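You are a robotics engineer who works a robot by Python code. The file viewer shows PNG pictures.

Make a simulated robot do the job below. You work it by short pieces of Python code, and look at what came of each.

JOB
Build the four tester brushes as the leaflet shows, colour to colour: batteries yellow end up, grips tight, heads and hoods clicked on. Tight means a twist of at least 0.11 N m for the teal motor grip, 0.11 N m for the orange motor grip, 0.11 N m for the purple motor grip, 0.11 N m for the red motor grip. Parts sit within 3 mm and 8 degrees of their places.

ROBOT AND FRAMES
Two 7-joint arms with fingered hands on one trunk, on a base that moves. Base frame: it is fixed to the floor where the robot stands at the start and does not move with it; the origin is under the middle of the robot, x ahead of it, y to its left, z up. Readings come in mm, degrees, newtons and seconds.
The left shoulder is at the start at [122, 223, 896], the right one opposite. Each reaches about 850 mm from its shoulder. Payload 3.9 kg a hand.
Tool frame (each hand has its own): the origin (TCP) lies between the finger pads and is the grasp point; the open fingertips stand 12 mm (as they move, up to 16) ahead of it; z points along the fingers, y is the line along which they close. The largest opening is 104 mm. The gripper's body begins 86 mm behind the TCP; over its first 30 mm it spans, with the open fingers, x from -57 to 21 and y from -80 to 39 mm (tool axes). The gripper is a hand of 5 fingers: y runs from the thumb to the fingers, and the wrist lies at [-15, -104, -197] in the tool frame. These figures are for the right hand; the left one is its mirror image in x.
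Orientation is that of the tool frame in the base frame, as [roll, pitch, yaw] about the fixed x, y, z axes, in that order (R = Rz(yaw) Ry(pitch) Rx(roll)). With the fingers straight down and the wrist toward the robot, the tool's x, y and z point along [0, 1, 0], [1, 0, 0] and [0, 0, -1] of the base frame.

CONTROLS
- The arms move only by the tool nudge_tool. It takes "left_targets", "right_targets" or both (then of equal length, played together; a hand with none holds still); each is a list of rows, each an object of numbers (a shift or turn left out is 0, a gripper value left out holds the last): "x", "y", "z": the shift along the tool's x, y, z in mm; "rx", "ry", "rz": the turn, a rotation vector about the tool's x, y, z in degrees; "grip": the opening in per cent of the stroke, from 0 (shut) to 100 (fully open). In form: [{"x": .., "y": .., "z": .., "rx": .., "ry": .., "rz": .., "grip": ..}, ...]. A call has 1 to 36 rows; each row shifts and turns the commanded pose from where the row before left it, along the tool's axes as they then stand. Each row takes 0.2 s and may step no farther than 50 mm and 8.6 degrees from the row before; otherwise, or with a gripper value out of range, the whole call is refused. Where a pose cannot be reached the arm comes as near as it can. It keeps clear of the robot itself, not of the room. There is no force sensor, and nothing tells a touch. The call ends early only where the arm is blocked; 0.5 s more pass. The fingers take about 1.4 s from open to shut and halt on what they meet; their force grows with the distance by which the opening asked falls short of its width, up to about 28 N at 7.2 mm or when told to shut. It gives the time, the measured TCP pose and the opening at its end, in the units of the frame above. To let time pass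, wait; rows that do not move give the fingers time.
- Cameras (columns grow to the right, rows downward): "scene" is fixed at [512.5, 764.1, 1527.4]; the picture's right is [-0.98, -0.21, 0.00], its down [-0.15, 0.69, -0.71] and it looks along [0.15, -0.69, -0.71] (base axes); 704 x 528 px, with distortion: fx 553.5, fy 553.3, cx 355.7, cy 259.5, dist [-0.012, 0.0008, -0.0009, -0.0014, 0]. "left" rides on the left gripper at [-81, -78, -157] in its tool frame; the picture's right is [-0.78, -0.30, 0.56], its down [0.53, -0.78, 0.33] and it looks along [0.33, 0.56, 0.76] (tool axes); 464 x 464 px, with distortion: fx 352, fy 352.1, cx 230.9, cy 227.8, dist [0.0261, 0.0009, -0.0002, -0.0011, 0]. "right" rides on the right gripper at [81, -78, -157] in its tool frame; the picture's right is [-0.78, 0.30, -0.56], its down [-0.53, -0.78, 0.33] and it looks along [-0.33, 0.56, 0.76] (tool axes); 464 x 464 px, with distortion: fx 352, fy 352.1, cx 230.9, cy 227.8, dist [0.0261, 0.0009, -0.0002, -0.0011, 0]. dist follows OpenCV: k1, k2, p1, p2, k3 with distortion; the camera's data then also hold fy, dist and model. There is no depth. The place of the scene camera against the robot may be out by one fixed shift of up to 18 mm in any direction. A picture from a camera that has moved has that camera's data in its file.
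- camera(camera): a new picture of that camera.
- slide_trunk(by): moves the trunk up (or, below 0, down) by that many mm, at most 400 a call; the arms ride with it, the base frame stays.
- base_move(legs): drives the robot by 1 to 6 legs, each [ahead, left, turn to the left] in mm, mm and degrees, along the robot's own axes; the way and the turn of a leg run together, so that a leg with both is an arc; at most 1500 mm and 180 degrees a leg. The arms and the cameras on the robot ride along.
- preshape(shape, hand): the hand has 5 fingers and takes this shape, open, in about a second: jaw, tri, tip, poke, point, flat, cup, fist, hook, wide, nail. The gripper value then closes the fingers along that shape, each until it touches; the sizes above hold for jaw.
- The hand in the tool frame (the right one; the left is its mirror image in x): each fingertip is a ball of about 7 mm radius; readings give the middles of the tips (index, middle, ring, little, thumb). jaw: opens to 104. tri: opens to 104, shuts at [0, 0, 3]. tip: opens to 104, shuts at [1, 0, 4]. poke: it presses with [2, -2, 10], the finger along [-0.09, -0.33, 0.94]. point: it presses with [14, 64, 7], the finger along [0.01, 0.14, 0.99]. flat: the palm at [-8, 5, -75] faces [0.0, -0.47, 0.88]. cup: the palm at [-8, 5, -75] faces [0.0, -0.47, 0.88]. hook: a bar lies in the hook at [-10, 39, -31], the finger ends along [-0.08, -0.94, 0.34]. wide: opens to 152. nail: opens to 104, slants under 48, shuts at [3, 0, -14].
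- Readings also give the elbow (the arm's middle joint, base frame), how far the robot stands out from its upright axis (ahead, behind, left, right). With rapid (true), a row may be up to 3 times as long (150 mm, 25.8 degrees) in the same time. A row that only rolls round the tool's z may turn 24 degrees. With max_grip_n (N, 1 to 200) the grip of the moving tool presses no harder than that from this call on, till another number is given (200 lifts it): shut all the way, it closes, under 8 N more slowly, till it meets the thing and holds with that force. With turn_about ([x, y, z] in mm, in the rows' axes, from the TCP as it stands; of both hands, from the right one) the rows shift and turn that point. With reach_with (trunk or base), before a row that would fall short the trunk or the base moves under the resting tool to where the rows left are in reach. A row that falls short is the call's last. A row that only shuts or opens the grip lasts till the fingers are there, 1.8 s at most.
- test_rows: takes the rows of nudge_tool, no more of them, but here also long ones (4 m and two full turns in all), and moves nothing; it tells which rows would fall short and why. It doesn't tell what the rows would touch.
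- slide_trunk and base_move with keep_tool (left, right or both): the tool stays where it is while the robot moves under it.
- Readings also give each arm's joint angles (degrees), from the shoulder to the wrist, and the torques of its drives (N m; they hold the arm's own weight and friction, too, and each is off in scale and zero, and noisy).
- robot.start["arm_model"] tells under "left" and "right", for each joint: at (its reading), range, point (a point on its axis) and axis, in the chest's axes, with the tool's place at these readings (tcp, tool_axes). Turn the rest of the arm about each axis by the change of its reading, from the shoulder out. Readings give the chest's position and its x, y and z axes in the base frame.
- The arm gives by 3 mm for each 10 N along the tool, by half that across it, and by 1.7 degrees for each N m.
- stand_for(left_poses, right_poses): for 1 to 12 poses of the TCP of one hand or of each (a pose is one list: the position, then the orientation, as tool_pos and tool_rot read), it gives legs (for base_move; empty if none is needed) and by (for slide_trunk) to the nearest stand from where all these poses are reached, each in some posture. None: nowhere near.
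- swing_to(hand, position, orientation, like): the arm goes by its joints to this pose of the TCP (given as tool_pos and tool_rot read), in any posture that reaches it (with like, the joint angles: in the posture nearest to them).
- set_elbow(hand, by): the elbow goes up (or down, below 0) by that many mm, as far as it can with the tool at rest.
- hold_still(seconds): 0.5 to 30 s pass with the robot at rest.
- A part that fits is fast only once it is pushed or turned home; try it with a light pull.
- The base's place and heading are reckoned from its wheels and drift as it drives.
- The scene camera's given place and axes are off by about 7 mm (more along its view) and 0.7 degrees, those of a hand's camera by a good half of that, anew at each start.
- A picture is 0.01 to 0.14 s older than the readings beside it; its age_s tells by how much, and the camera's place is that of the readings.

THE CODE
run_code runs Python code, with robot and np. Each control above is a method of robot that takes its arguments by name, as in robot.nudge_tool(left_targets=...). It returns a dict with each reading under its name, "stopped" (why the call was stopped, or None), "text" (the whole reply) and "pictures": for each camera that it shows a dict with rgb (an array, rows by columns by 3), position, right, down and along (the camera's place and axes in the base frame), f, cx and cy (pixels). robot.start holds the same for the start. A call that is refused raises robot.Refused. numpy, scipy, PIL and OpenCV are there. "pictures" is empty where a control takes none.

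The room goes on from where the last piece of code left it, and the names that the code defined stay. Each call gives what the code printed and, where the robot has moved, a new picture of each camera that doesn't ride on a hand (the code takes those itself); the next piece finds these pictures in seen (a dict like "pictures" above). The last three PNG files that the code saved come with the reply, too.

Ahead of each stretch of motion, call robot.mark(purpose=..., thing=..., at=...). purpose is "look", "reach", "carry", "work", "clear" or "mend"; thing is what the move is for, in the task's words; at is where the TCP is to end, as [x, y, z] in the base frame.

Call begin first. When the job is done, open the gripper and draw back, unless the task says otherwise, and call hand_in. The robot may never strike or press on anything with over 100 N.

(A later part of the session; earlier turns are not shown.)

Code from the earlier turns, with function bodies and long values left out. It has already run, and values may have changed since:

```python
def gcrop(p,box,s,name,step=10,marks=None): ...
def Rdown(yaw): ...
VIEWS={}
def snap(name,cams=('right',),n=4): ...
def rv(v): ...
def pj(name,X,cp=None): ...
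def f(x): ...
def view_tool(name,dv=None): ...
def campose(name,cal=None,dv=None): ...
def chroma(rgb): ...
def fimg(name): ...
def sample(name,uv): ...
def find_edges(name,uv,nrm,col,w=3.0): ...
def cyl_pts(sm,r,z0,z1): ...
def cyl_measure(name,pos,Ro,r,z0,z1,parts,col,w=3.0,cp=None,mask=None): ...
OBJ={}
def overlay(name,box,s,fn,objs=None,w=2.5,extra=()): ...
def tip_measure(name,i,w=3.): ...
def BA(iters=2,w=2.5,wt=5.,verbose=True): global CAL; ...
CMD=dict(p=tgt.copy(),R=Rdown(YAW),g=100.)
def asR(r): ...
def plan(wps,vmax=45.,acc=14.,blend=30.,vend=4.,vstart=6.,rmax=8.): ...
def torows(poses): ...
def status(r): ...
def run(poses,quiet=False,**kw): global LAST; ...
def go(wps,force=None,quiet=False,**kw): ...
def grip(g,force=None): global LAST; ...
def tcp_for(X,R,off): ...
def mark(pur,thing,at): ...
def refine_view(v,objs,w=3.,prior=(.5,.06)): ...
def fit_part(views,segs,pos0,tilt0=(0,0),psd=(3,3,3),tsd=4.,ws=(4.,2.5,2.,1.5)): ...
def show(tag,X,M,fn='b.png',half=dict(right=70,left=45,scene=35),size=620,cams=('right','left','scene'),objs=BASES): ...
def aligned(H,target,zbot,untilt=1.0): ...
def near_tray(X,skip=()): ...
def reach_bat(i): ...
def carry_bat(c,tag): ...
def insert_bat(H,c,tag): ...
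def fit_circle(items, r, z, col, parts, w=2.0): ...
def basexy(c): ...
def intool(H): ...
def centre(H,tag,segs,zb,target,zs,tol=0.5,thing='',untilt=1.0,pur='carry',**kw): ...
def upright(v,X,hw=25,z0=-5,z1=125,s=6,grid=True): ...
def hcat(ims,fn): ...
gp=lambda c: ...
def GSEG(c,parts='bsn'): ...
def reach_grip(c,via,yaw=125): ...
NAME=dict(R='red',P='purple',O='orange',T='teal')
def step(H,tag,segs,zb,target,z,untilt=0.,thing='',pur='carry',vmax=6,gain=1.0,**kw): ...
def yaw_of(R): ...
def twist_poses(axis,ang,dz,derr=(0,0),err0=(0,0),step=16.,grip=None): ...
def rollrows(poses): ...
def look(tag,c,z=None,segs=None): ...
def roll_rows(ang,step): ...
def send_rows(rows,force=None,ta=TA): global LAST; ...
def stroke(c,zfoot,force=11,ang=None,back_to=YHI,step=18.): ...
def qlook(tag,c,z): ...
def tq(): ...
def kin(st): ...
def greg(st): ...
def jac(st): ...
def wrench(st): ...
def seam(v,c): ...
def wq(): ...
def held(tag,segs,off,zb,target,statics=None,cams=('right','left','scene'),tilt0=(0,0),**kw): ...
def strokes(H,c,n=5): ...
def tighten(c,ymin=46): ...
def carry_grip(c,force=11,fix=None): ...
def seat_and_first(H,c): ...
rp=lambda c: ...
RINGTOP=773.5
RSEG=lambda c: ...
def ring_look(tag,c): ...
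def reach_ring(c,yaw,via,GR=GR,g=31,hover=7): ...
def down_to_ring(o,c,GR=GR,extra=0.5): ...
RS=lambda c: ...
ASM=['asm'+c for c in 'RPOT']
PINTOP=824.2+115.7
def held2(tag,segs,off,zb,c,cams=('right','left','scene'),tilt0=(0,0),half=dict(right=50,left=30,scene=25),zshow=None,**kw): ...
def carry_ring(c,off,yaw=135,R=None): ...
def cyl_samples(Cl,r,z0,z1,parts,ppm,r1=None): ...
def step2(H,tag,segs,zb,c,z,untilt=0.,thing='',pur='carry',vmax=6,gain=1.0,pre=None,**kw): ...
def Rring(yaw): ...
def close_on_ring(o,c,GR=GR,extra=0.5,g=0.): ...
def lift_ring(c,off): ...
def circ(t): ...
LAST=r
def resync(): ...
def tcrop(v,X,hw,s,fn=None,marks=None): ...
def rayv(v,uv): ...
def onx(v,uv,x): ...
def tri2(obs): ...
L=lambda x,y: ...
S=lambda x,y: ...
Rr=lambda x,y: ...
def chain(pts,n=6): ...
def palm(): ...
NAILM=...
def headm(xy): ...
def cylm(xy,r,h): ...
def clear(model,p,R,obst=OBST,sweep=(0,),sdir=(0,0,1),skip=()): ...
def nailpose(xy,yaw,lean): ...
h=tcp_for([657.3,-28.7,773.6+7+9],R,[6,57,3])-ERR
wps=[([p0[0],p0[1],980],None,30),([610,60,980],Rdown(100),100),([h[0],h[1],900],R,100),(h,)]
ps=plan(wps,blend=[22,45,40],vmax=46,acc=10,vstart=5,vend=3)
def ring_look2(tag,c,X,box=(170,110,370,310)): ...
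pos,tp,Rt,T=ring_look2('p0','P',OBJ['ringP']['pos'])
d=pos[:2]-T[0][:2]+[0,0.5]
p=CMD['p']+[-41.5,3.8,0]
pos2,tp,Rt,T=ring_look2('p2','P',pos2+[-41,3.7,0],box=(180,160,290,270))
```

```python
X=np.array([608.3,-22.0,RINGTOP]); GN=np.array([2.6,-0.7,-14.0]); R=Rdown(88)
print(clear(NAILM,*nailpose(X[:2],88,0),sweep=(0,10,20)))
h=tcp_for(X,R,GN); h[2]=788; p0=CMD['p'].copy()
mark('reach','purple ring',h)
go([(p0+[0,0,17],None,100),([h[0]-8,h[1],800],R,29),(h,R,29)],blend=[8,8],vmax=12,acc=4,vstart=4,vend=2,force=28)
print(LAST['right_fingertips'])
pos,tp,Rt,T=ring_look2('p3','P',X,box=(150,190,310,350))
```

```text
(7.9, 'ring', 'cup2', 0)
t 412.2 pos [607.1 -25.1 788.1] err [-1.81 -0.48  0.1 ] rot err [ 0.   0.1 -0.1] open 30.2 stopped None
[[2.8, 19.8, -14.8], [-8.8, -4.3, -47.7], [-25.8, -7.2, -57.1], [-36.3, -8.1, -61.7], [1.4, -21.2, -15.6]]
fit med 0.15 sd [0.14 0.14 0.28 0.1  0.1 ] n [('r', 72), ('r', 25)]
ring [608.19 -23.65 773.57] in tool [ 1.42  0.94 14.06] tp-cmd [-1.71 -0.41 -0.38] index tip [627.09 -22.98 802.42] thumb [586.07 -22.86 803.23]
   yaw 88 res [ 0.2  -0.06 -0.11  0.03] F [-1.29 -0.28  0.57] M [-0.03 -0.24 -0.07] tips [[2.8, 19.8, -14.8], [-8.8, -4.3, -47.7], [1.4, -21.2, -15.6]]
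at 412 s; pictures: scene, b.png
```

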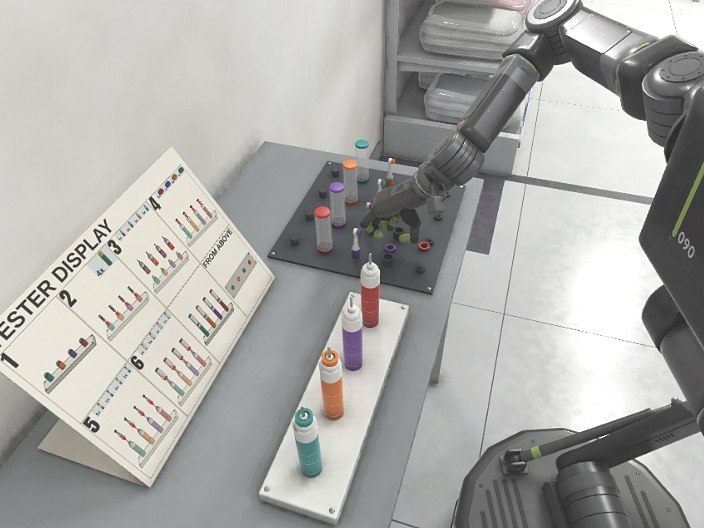

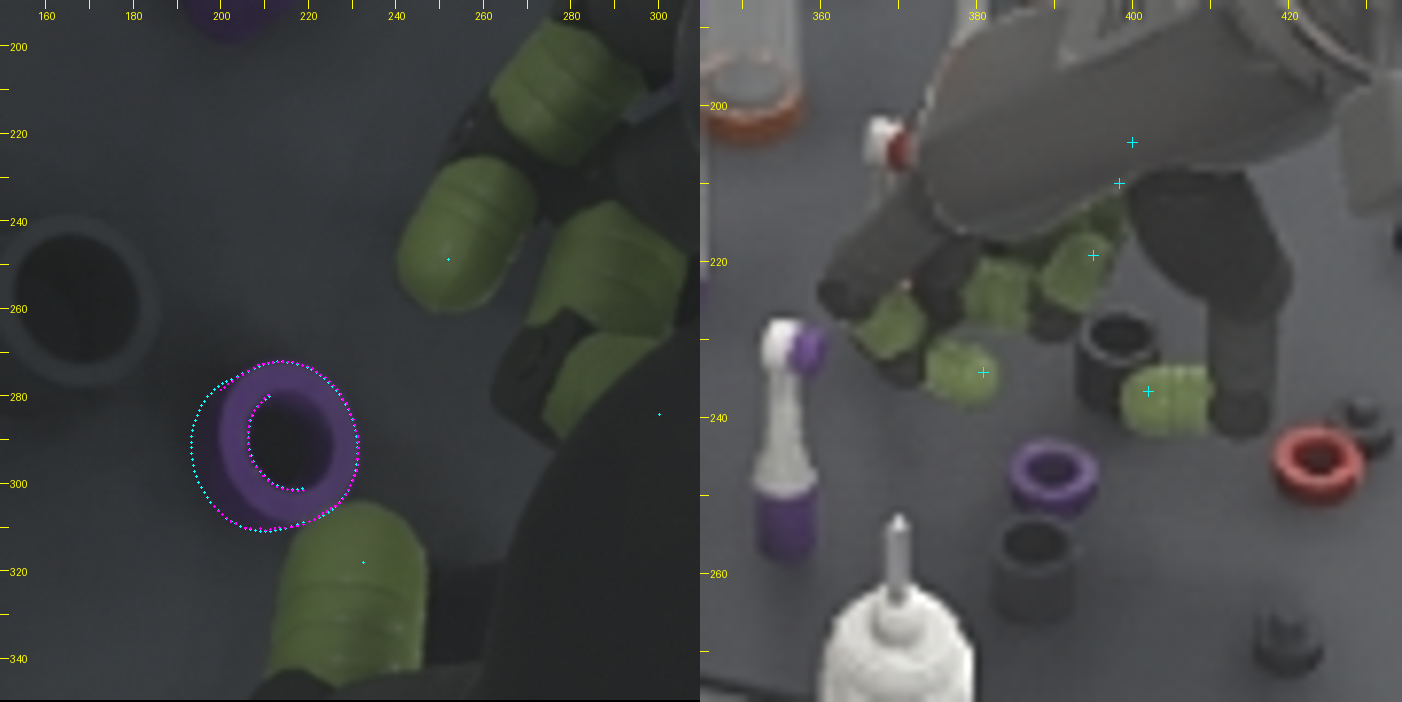

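```python
def ring_down(c,pos,tp,Rt,tag,GN=np.array([2.5,-0.7,-14.2])):
    OBJ['ring'+c]['pos']=pos.copy()
    d=pos-(tp+Rt@GN); p=CMD['p']+d; mark('reach',NAME[c]+' ring',p)
    w=[(p+[0,0,10],),(p,)] if d[2]<-14 else [(p,)]
    go(w,vmax=9,acc=3,vstart=3,vend=1.5,blend=4); print(LAST['right_fingertips'])
    return ring_look2(tag,c,pos,box=(180,225,295,340))
pos,tp,Rt,T=ring_down('P',pos,tp,Rt,'p4')
```

```text
t 413.6 pos [611.  -25.  758.1] err [ 0.5   0.75 -1.64] rot err [ 0.   0.  -0.1] open 30.2 stopped None
[[1.8, 22.0, -14.0], [-8.9, -3.9, -47.3], [-24.4, -7.0, -55.0], [-36.3, -8.1, -61.7], [1.7, -23.4, -15.1]]
fit med 0.09 sd [0.15 0.16 0.27 0.1  0.1 ] n [('r', 64), ('r', 29)]
ring [608.91 -21.72 773.41] in tool [  4.06  -1.81 -15.66] tp-cmd [ 0.06 -0.08 -1.99] index tip [632.61 -24.89 771.75] thumb [587.24 -23.26 772.86]
   yaw 88 res [0.09 0.16 0.05 0.01] F [-0.19  0.44 -1.26] M [-0.02  0.03 -0.02] tips [[1.8, 22.0, -14.0], [-8.9, -3.9, -47.3], [1.7, -23.4, -15.1]]
at 414 s; pictures: scene, b.png
```

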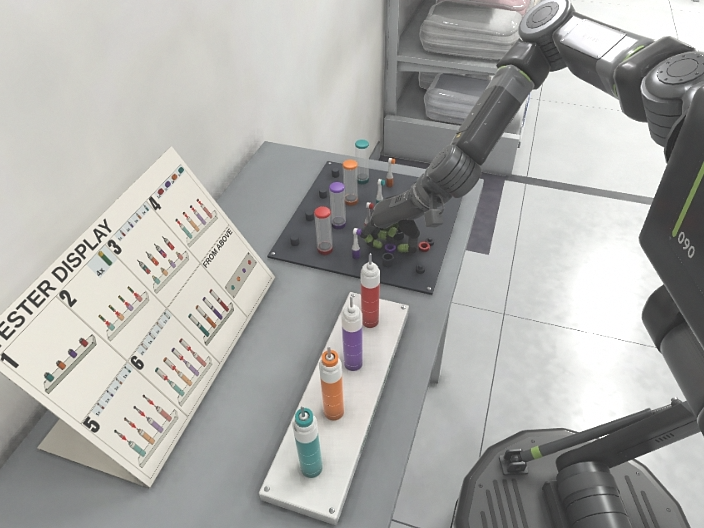

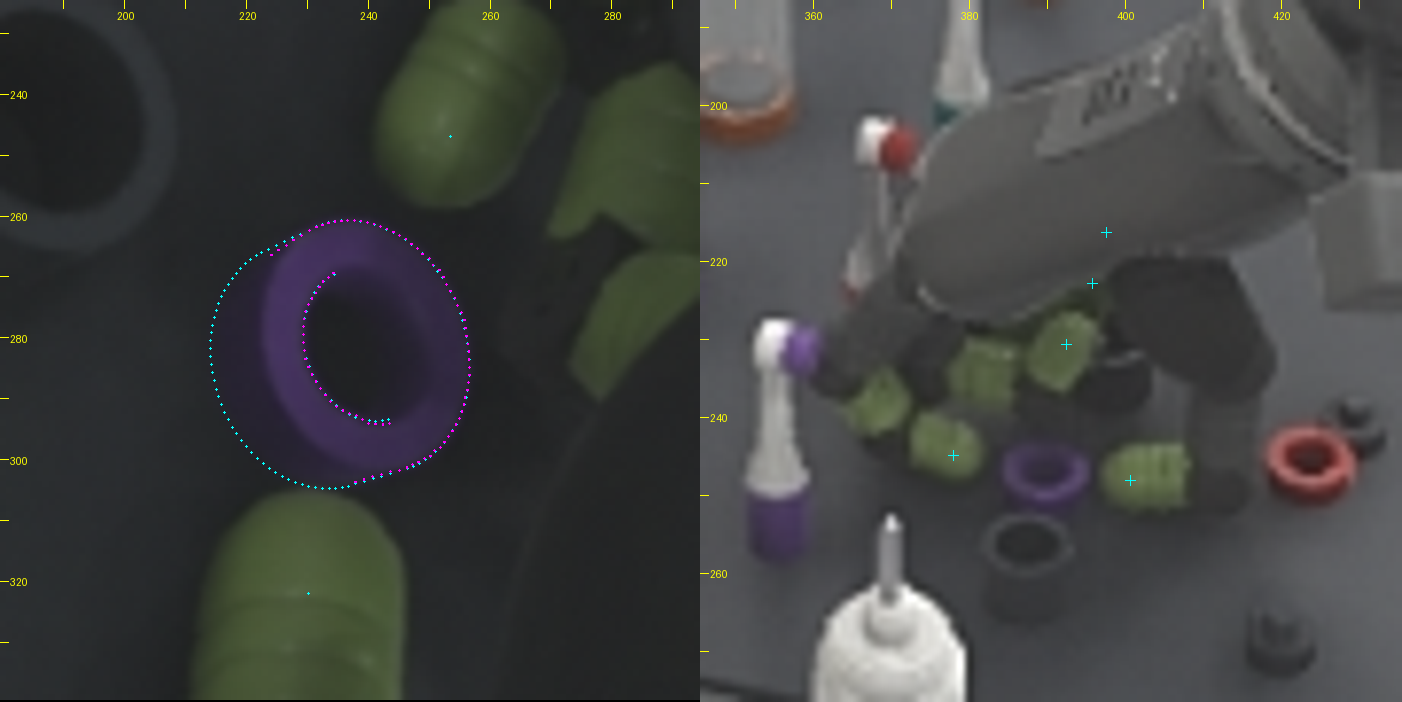

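```python
def ring_close(c,d,tag):
    p=CMD['p']+np.array(d); mark('reach',NAME[c]+' ring',p)
    rows=(torows([(p,CMD['R'],CMD['g'])]) if np.linalg.norm(d)>0 else [])+[{'grip':0.}]
    global LAST
    LAST=robot.nudge_tool(right_targets=rows,max_grip_n=5); CMD['p']=p; CMD['g']=0.; status(LAST); wq()
    snap(tag,('right','scene')); tp,Rt=view_tool(tag+'_right')
    pos,tl,M=fit_part([tag+'_right',tag+'_scene'],RS(c),OBJ['ring'+c]['pos'],psd=(3,3,1.5),tsd=5)
    print(pos,tl,Rt.T@(pos-tp)); show(tag,pos,M,half=dict(right=55,scene=25),cams=('right','scene'),objs=[],fn='b.png')
    return Rt.T@(pos-tp),tl
o,tl=ring_close('P',[-0.3,1.0,-0.6],'p5')
```

```text
t 414.4 pos [608.5 -26.1 759.8] err [-1.7  -1.35  0.66] rot err [ 0.   0.  -0.1] open 19.4 stopped None
   yaw 88 res [ 0.04  0.41 -0.01 -0.09] F [-1.09 -0.72 -1.17] M [0.11 0.22 0.13] tips [[3.1, 15.0, -13.0], [-8.9, -3.9, -47.3], [2.9, -17.9, -13.8]]
fit med 0.09 sd [0.26 0.27 0.48 0.74 0.89] n [('r', 45), ('r', 28), ('s', 26)]
[608.41 -23.12 772.76] [-1.48 -0.36] [  2.39  -0.22 -13.59]
at 414 s; pictures: scene, b.png
```

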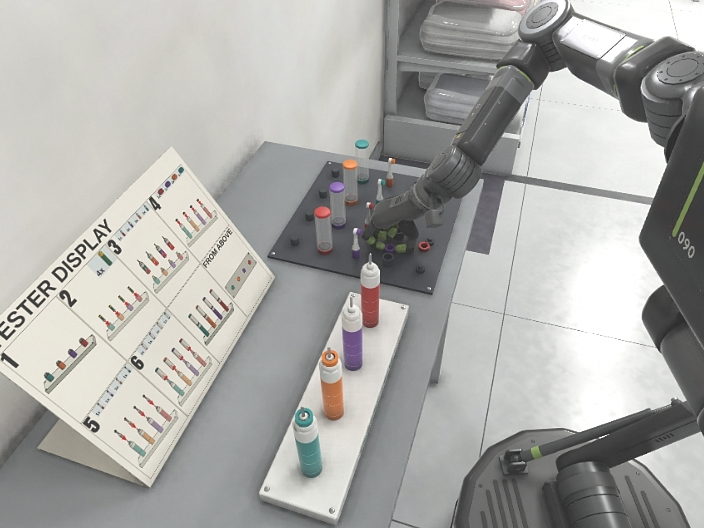

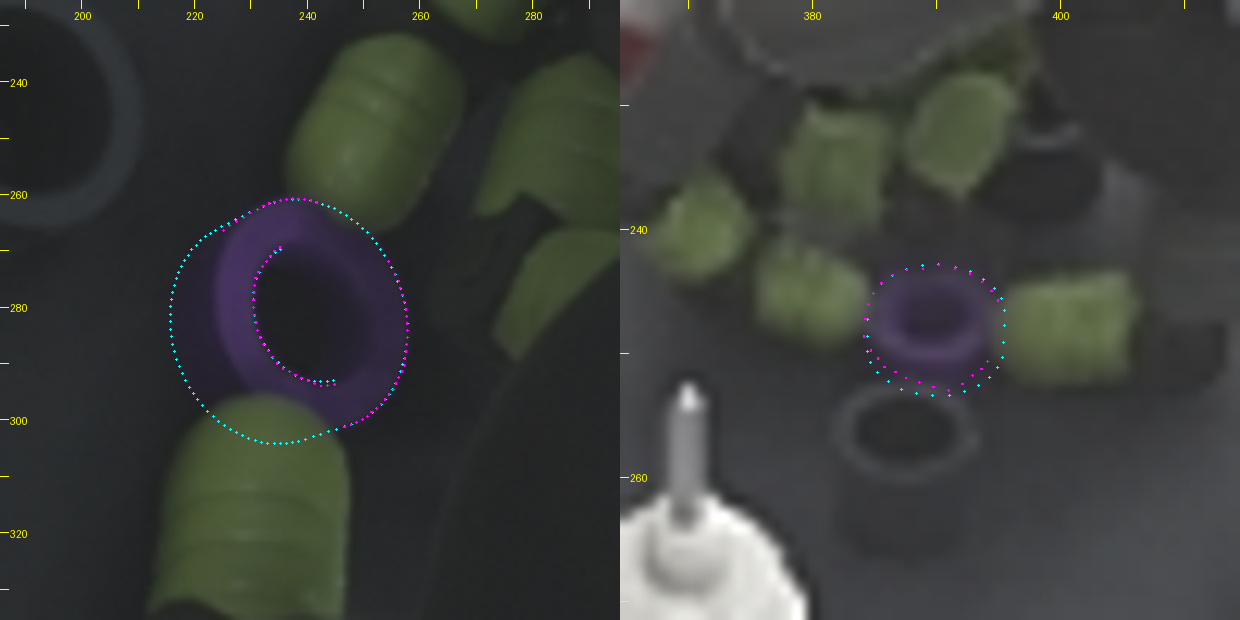

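```python
o,tl,n=lift_ring('P',o); wq()
```

```text
t 415.9 pos [608.3 -26.4 782.3] err [-1.9  -1.65 -2.84] rot err [ 0.   0.1 -0.1] open 15.6 stopped None
fit med 0.08 sd [0.2  0.2  0.36 0.64 0.9 ] n [('r', 69), ('r', 21), ('s', 21)]
[  2.35   0.47 -13.4 ] [0.47 2.15] [[3.1, 15.0, -13.0], [-8.7, -2.2, -56.9], [-25.6, -5.1, -64.5], [-36.1, -6.4, -68.7], [1.5, -15.7, -15.4]]
   yaw 88 res [ 0.3   0.14 -0.11 -0.03] F [-1.61 -0.96  2.27] M [0.07 0.11 0.05] tips [[3.1, 15.0, -13.0], [-8.7, -2.2, -56.9], [1.5, -15.7, -15.4]]
at 416 s; pictures: scene, a.png
```

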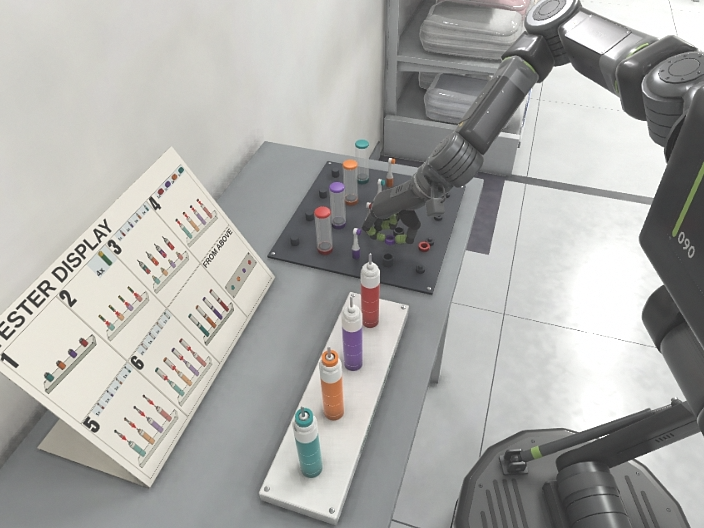

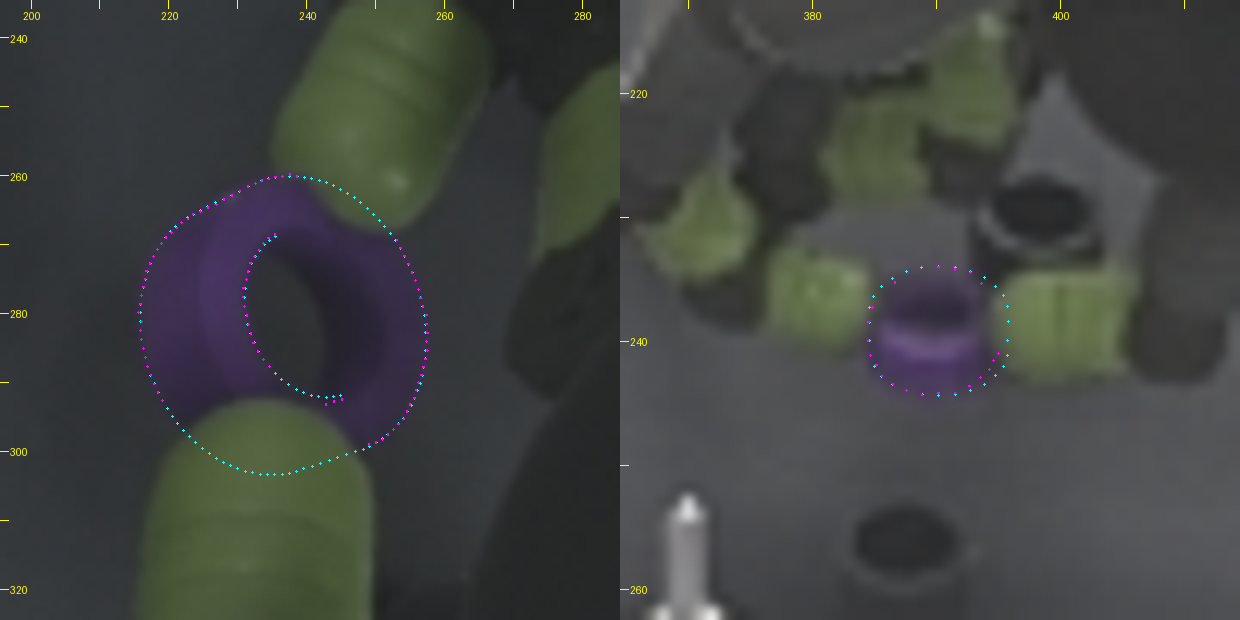

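```python
def safe_run(ps,**kw):
    for i in range(1):
        t=robot.test_rows(right_targets=torows(ps[:36]))
        if not t['text'].startswith('every row'): print(t['text'][:700]); raise RuntimeError('not in reach')
    return run(ps,**kw)
def carry_ring2(c,off,tl):
    tt=CMD['R'].T@np.r_[tl,0]; R=Rdown(135)@rv(-0.8*np.r_[tt[:2],0])
    h=tcp_for(np.r_[basexy(c),PINTOP+5+7.8],R,off)+[1.8,1.6,1.0]; p0=CMD['p'].copy()
    mark('carry',NAME[c]+' ring',h)
    ps=plan([([p0[0],p0[1],880],),([605,55,975],Rdown(102)),([h[0],h[1],975],R),(h,)],blend=[40,50,18],vmax=46,acc=10,vstart=5)
    safe_run(ps)
    tag='r%sh'%c; snap(tag,('right','left','scene')); print(LAST['right_fingertips'],LAST['right_joint angles'])
    return held2(tag,RS(c),off,-7.8,c,psd=(2,2,2),tsd=6)
H=carry_ring2('P',o,tl)
```

```text
t 419.7 pos [622.4 263.8 938.4] err [-1.91 -0.45 -1.91] rot err [0.2  0.11 0.11] open 16.5 stopped None
[[3.0, 13.7, -13.4], [-9.2, -3.5, -57.5], [-25.6, -5.1, -64.5], [-36.1, -6.4, -68.7], [2.9, -16.6, -15.0]] [86.4, 47.1, -86.2, 116.9, 58.7, -62.1, 45.9]
fit med 0.33 sd [0.15 0.07 0.15 0.95 1.13] n [('r', 54), ('r', 8), ('l', 35), ('s', 28)]
tcp [622.42 264.18 938.25] cmd err [-1.89 -0.07 -2.06] | ref [619.5  265.15 952.32] in tool [  2.72  -0.94 -14.11] tilt [ 8.77 -4.6 ] | bottom [620.12 266.34 944.63] off target [-0.72  1.93]
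at 420 s; pictures: scene, b.png
```

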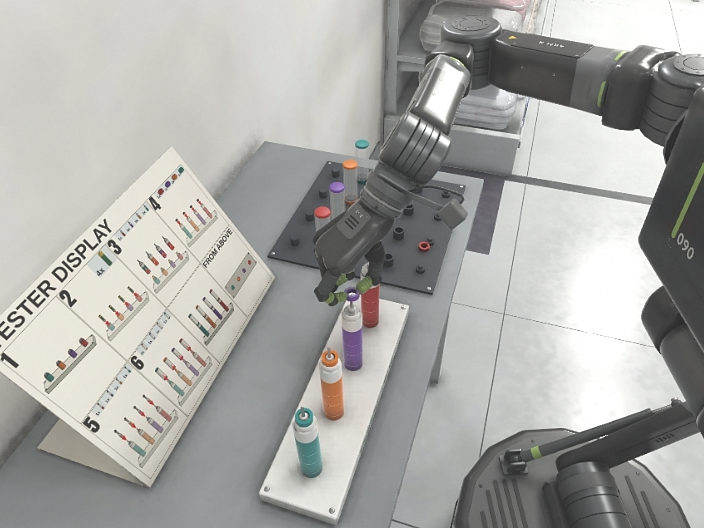

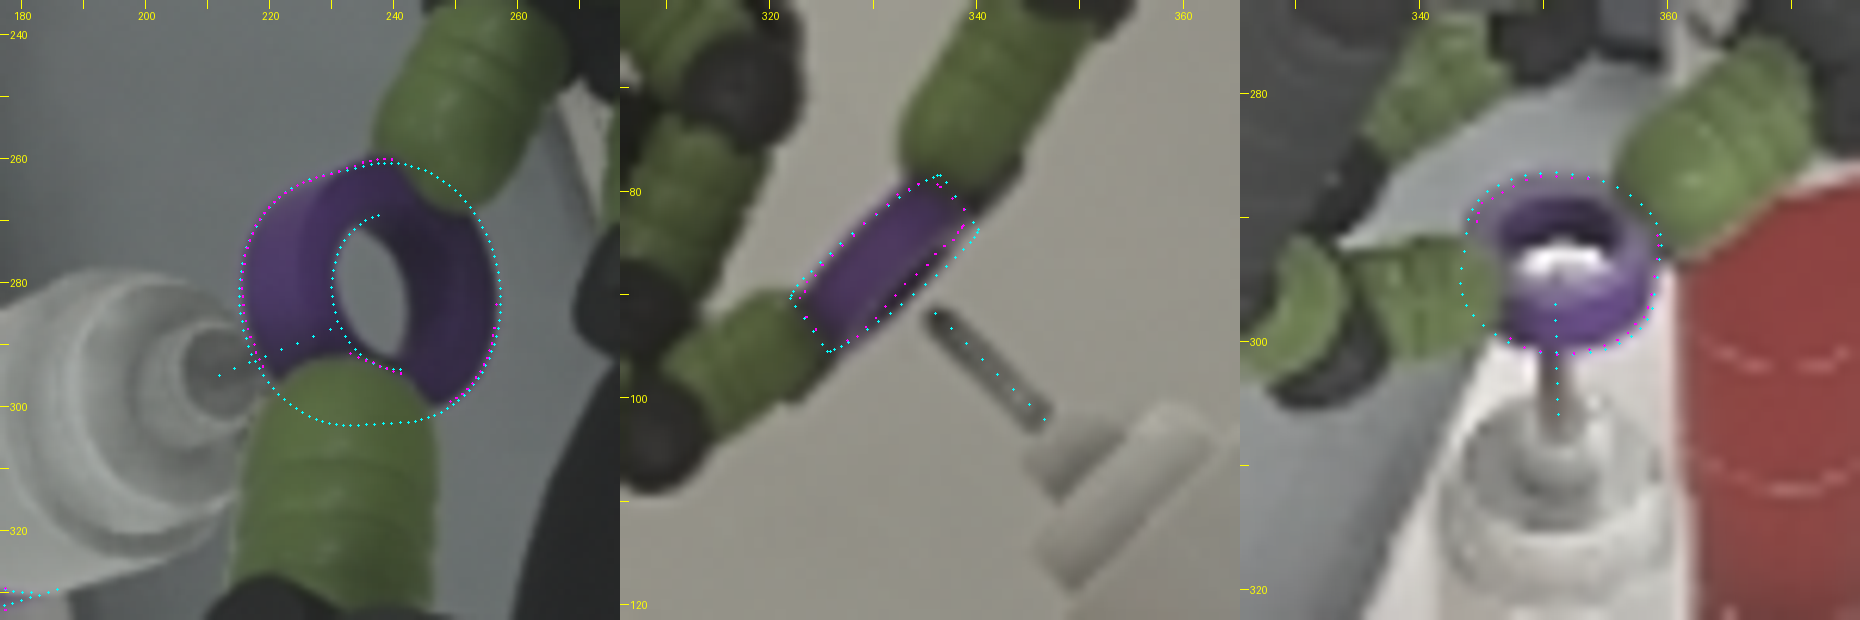

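```python
H=step2(H,'rPi',RS('P'),-7.8,'P',926,untilt=0.85,thing='purple ring',gain=1.0,pre=942,psd=(1.5,1.5,1.5),tsd=5)
```

```text
t 421.7 pos [622.3 259.8 921. ] err [-2.3  -1.71 -0.87] rot err [ 0.02 -0.14  0.09] open 16.7 stopped None
   yaw 135 res [ 0.2  -0.08  0.04  0.03] F [-0.48  0.56 -0.88] M [-0.   -0.21 -0.09] tips [[3.0, 13.7, -13.4], [-9.2, -3.5, -57.5], [1.2, -16.6, -14.9]]
fit med 0.29 sd [0.11 0.1  0.13 0.99 0.84] n [('r', 54), ('r', 12), ('l', 30), ('s', 24)]
tcp [623.08 260.12 920.61] cmd err [-1.52 -1.38 -1.26] | ref [621.6  262.63 934.63] in tool [  2.12  -0.78 -14.14] tilt [-0.57  1.01] | bottom [621.46 262.56 926.83] off target [ 0.62 -1.85]
at 422 s; pictures: scene, b.png
```

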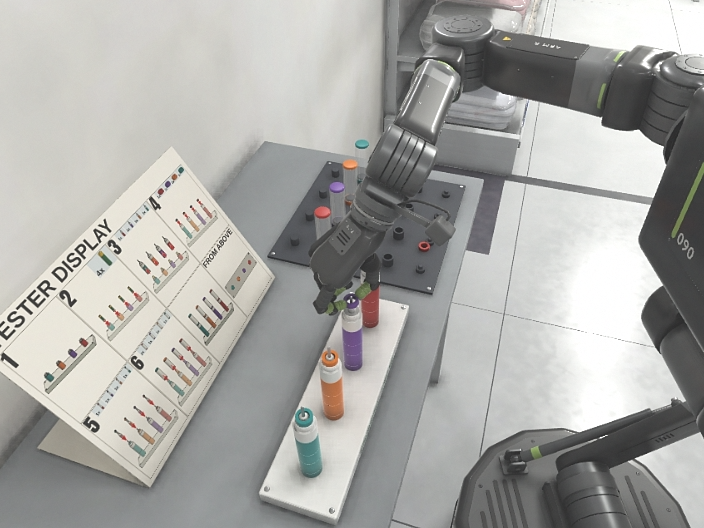

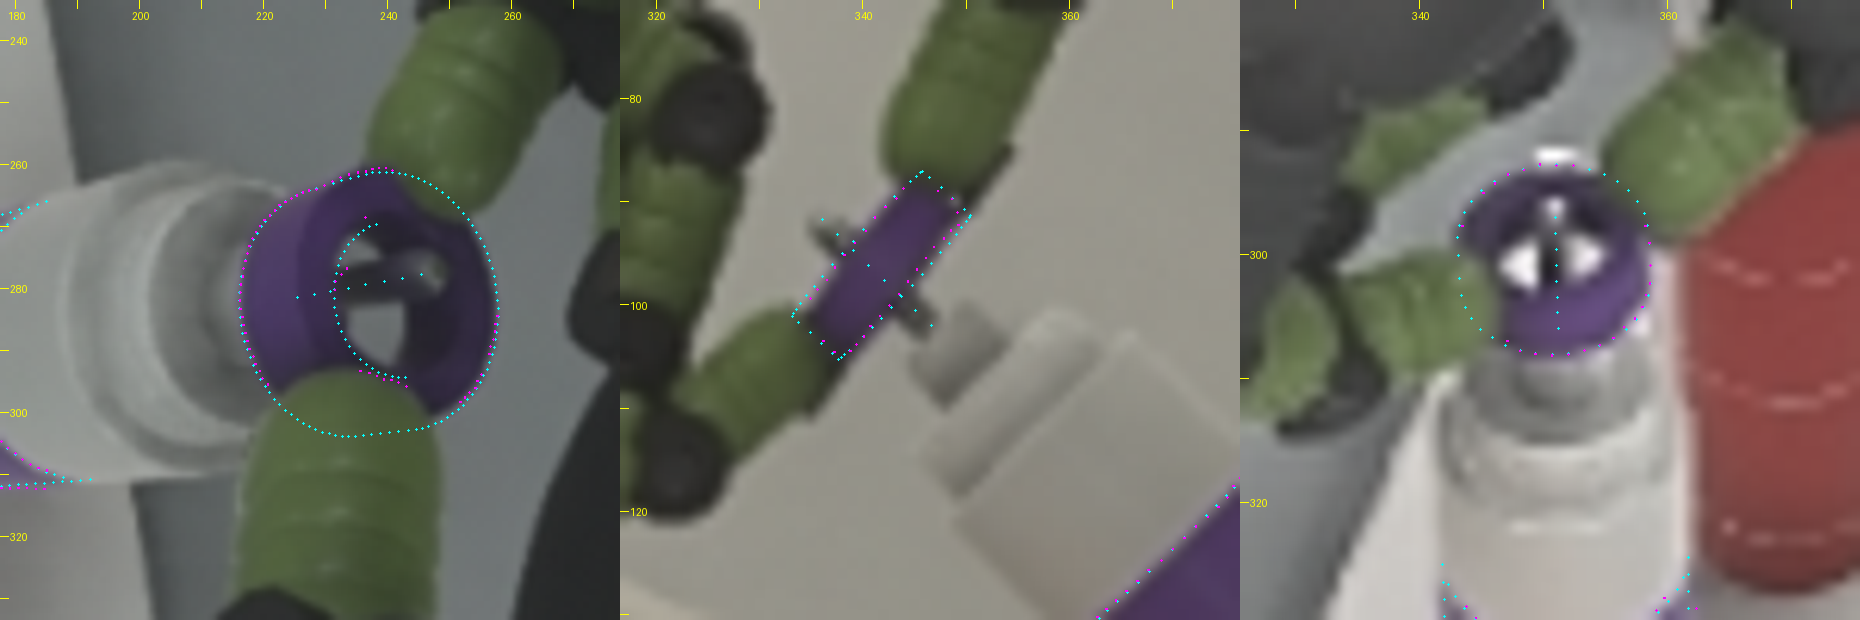

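```python
H=step2(H,'rPj',RS('P'),-7.8,'P',922.5,untilt=0.,thing='purple ring',gain=0.95,vmax=3,psd=(1.5,1.5,1.5),tsd=4)
```

```text
t 422.4 pos [622.8 262.7 915.9] err [-1.21 -0.57 -1.64] rot err [ 0.02 -0.14  0.09] open 16.7 stopped None
   yaw 135 res [-0.25 -0.03  0.05  0.01] F [ 0.83  1.13 -1.  ] M [-0.12  0.07 -0.01] tips [[3.0, 13.7, -13.4], [-9.2, -3.5, -57.5], [1.2, -16.6, -14.9]]
fit med 0.3 sd [0.1  0.07 0.12 0.76 0.81] n [('r', 41), ('r', 12), ('l', 28), ('s', 16)]
tcp [622.59 262.13 915.63] cmd err [-1.42 -1.13 -1.91] | ref [620.4 264.6 930.7] in tool [  2.54  -1.44 -15.14] tilt [-0.62 -1.25] | bottom [620.57 264.51 922.9 ] off target [-0.27  0.1 ]
at 422 s; pictures: scene, b.png
```

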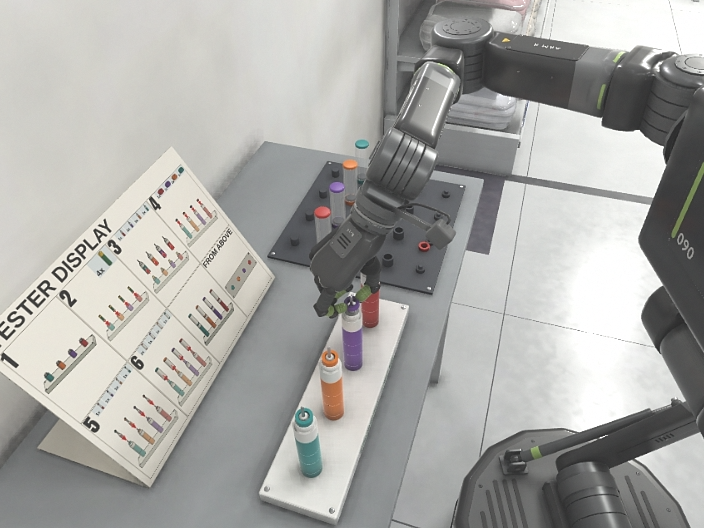

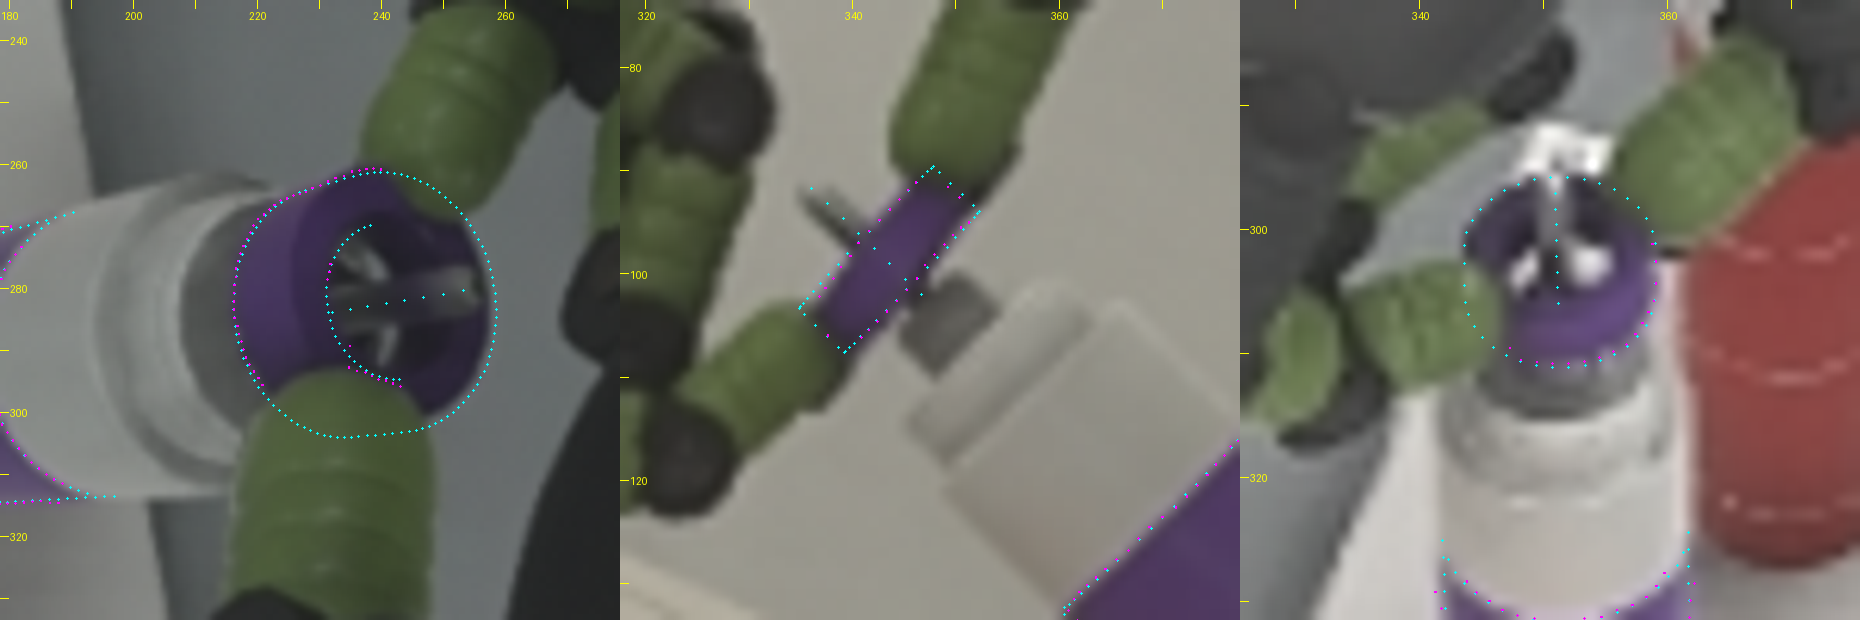

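```python
H=step2(H,'rPk',RS('P'),-7.8,'P',912.8,untilt=0.,thing='purple ring',gain=0.6,vmax=4,psd=(1.5,1.5,1.5),tsd=4)
```

```text
t 423.6 pos [622.  262.6 906. ] err [-2.17 -0.61 -1.44] rot err [ 0.09 -0.21  0.1 ] open 17.0 stopped None
   yaw 135 res [-0.18  0.07  0.07 -0.  ] F [ 0.71  1.45 -1.59] M [-0.13  0.11  0.02] tips [[3.0, 13.7, -13.4], [-9.2, -3.5, -57.5], [1.2, -16.6, -14.9]]
fit med 0.2 sd [0.19 0.09 0.24 0.91 1.46] n [('r', 39), ('r', 8), ('l', 27), ('s', 21)]
tcp [623.21 262.29 906.51] cmd err [-0.96 -0.92 -0.93] | ref [621.43 264.34 921.02] in tool [  1.98  -1.35 -14.56] tilt [-0.69 -0.02] | bottom [621.43 264.24 913.22] off target [ 0.59 -0.17]
at 424 s; pictures: scene, b.png
```

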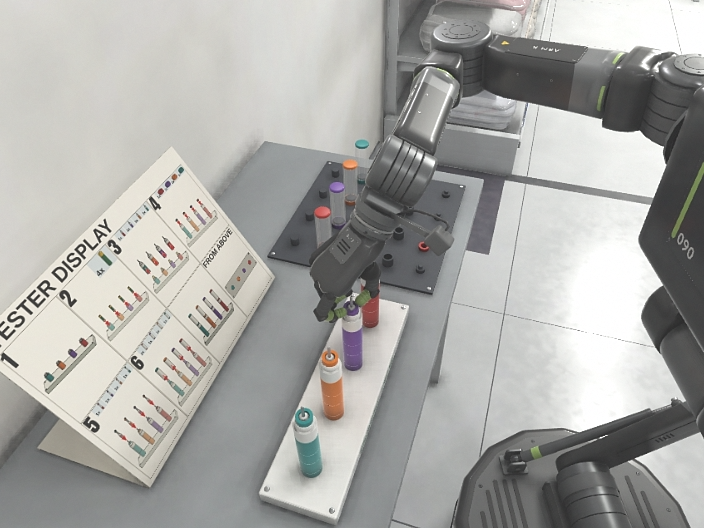

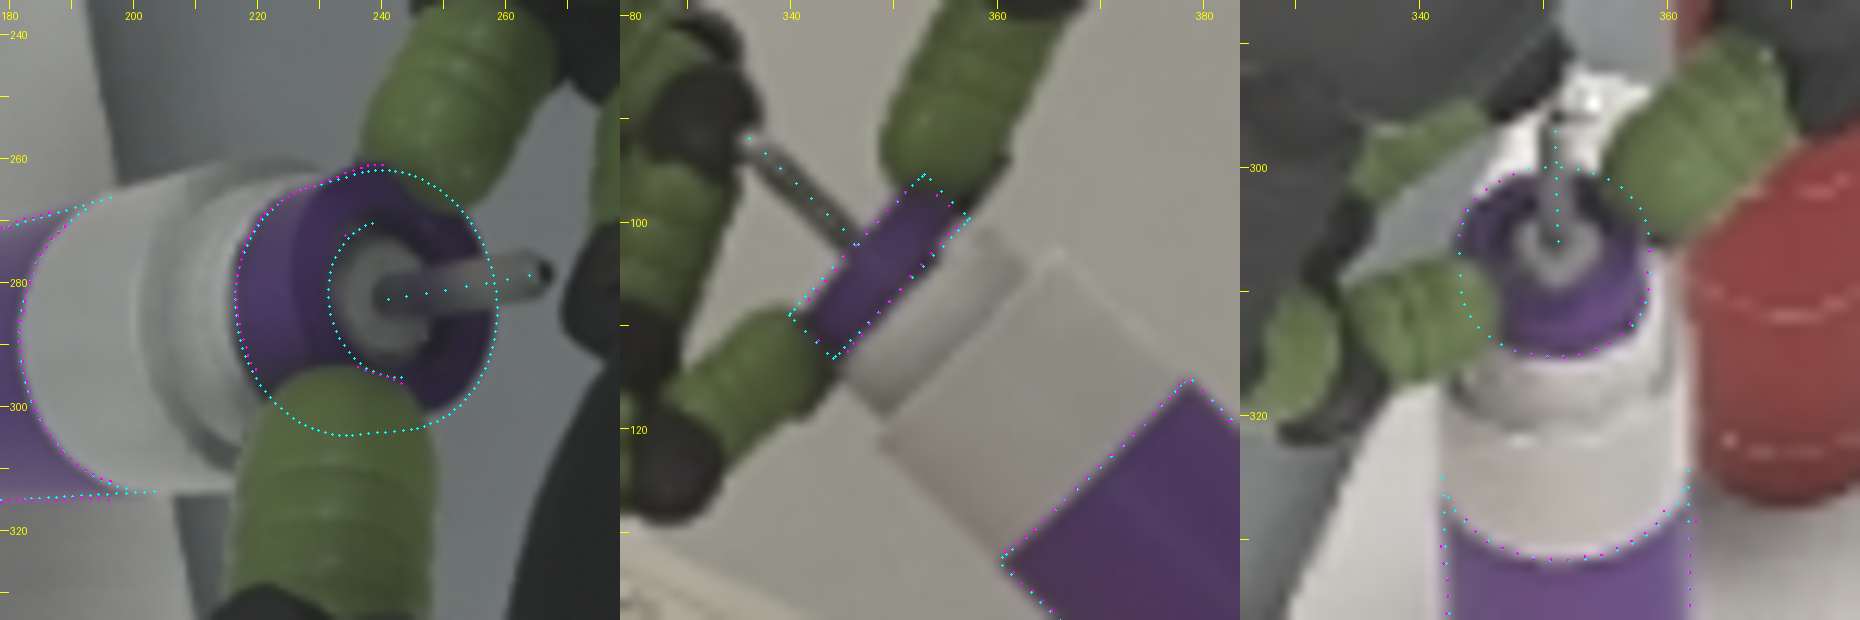

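```python
def ring_release(c,tag):
    mark('clear',NAME[c]+' ring',CMD['p']); grip(30)
    snap(tag,('right','left','scene')); vs=[tag+'_right',tag+'_left',tag+'_scene']
    for v in vs: refine_view(v,['asm'+c] if v.endswith('right') else ASM)
    pos,tl,M=fit_part(vs,RS(c),np.r_[basexy(c),920],psd=(1.5,1.5,1.5),tsd=3); print('placed',pos,tl,pos[:2]-basexy(c))
    show(tag,pos,M,half=dict(right=50,left=30,scene=25),objs=['asm'+c],fn='a.png'); OBJ['ring'+c]['pos']=pos
    return pos,tl
pos,tl=ring_release('P','rPr')
assert abs(pos[2]-920.2)<1.2
X=OBJ['ringR']['pos'].copy(); R=Rdown(84); h=tcp_for(np.r_[X[:2],RINGTOP],R,[2.5,-0.7,-14.2])+[1.2,0.6,15]; p0=CMD['p'].copy()
ps=plan([([p0[0],p0[1],972],None,30),([600,70,972],Rdown(102),30),([h[0],h[1],860],R,30),(h,)],blend=[20,45,45],vmax=46,acc=10,vstart=5,vend=3)
mark('reach','red ring',h); safe_run(ps); print(LAST['right_fingertips'])
pos,tp,Rt,T=ring_look2('q0','R',X,box=(150,200,320,370))
```

```text
t 425.1 pos [621.5 262.5 905.7] err [-2.67 -0.71 -1.74] rot err [ 0.02 -0.14  0.09] open 30.5 stopped None
 tips [[2.5, 21.7, -13.6], [-9.0, -4.5, -48.8], [-25.2, -7.2, -56.0], [-36.7, -7.7, -61.8], [1.4, -23.3, -14.7]]
fit med 0.08 sd [0.16 0.1  0.19 1.08 1.21] n [('r', 63), ('l', 30), ('s', 28)]
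placed [621.57 264.81 920.31] [-2.72 -0.15] [0.72 0.4 ]
t 429.3 pos [542.5 -43.8 771.6] err [-3.28 -1.45 -2.7 ] rot err [0.11 0.09 0.  ] open 30.5 stopped None
[[1.7, 23.1, -14.4], [-9.2, -4.5, -46.9], [-24.8, -7.1, -55.3], [-36.7, -7.7, -61.8], [1.4, -23.3, -14.7]]
fit med 0.1 sd [0.13 0.15 0.27 0.1  0.1 ] n [('r', 104), ('r', 27)]
ring [543.05 -40.62 773.45] in tool [ 2.63  0.27 -1.86] tp-cmd [-3.28 -0.85 -2.71] index tip [565.66 -44.   785.98] thumb [519.49 -39.39 786.32]
   yaw 84 res [-0.04  0.07 -0.11  0.01] F [ 0.3   0.87 -0.6 ] M [-0.23  0.06 -0.16] tips [[1.7, 23.1, -14.4], [-9.2, -4.5, -46.9], [1.4, -23.3, -14.7]]
at 429 s; pictures: scene, a.png, b.png
```

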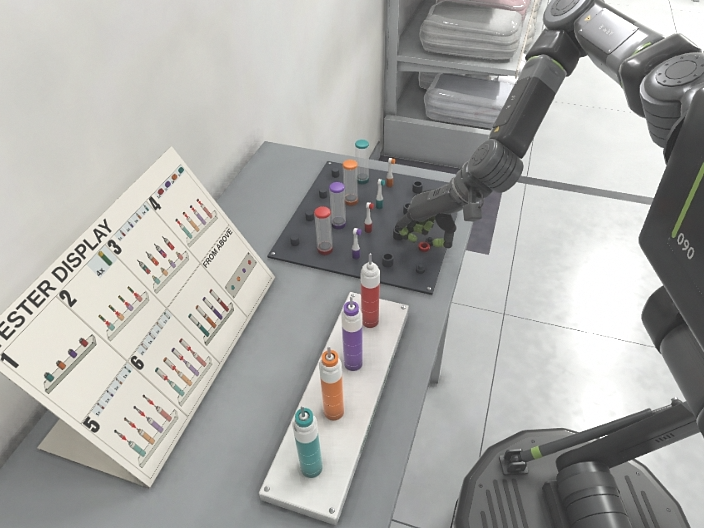

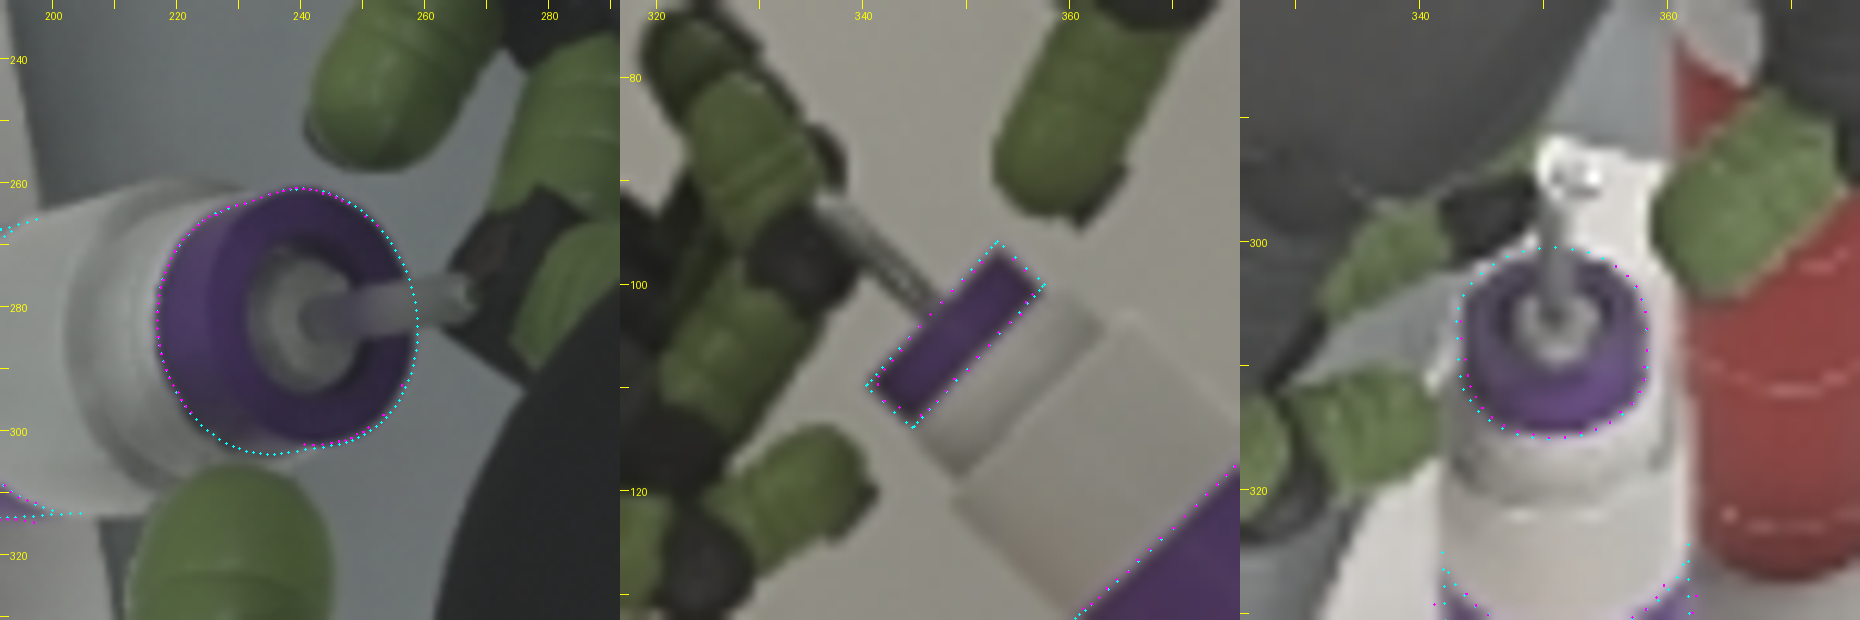

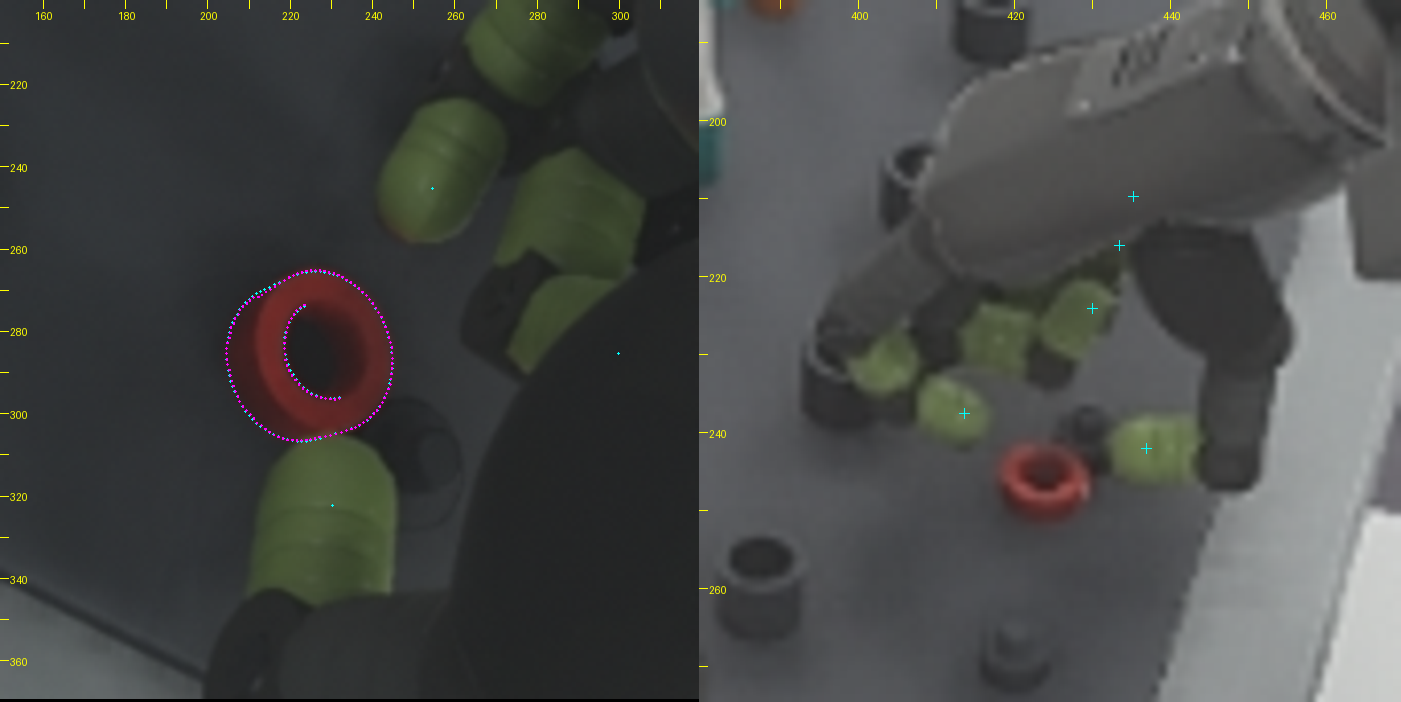

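```python
OBJ['ringR']['pos']=pos.copy()
p=CMD['p']+CMD['R']@np.array([-0.1,1.1,0]); p[2]=759.6; mark('reach','red ring',p)
go([(p,)],vmax=6,acc=3,vstart=3,vend=1.5)
pos,tp,Rt,T=ring_look2('q1','R',pos,box=(180,225,295,340))
```

```text
t 430.4 pos [546.1 -42.7 759.1] err [-0.76 -0.14 -0.5 ] rot err [ 0.2  -0.02 -0.  ] open 30.6 stopped None
fit med 0.09 sd [0.13 0.16 0.27 0.1  0.1 ] n [('r', 103), ('r', 29)]
ring [543.46 -40.33 773.45] in tool [  2.53  -1.96 -14.84] tp-cmd [-1.71 -0.44 -1.  ] index tip [567.3  -43.67 773.01] thumb [522.12 -39.23 773.3 ]
   yaw 84 res [-0.49  0.22  0.08 -0.02] F [ 0.29 -0.01 -4.  ] M [ 0.05 -0.06  0.03] tips [[1.7, 22.1, -14.4], [-9.2, -4.5, -46.9], [1.4, -23.3, -14.7]]
at 430 s; pictures: scene, b.png
```

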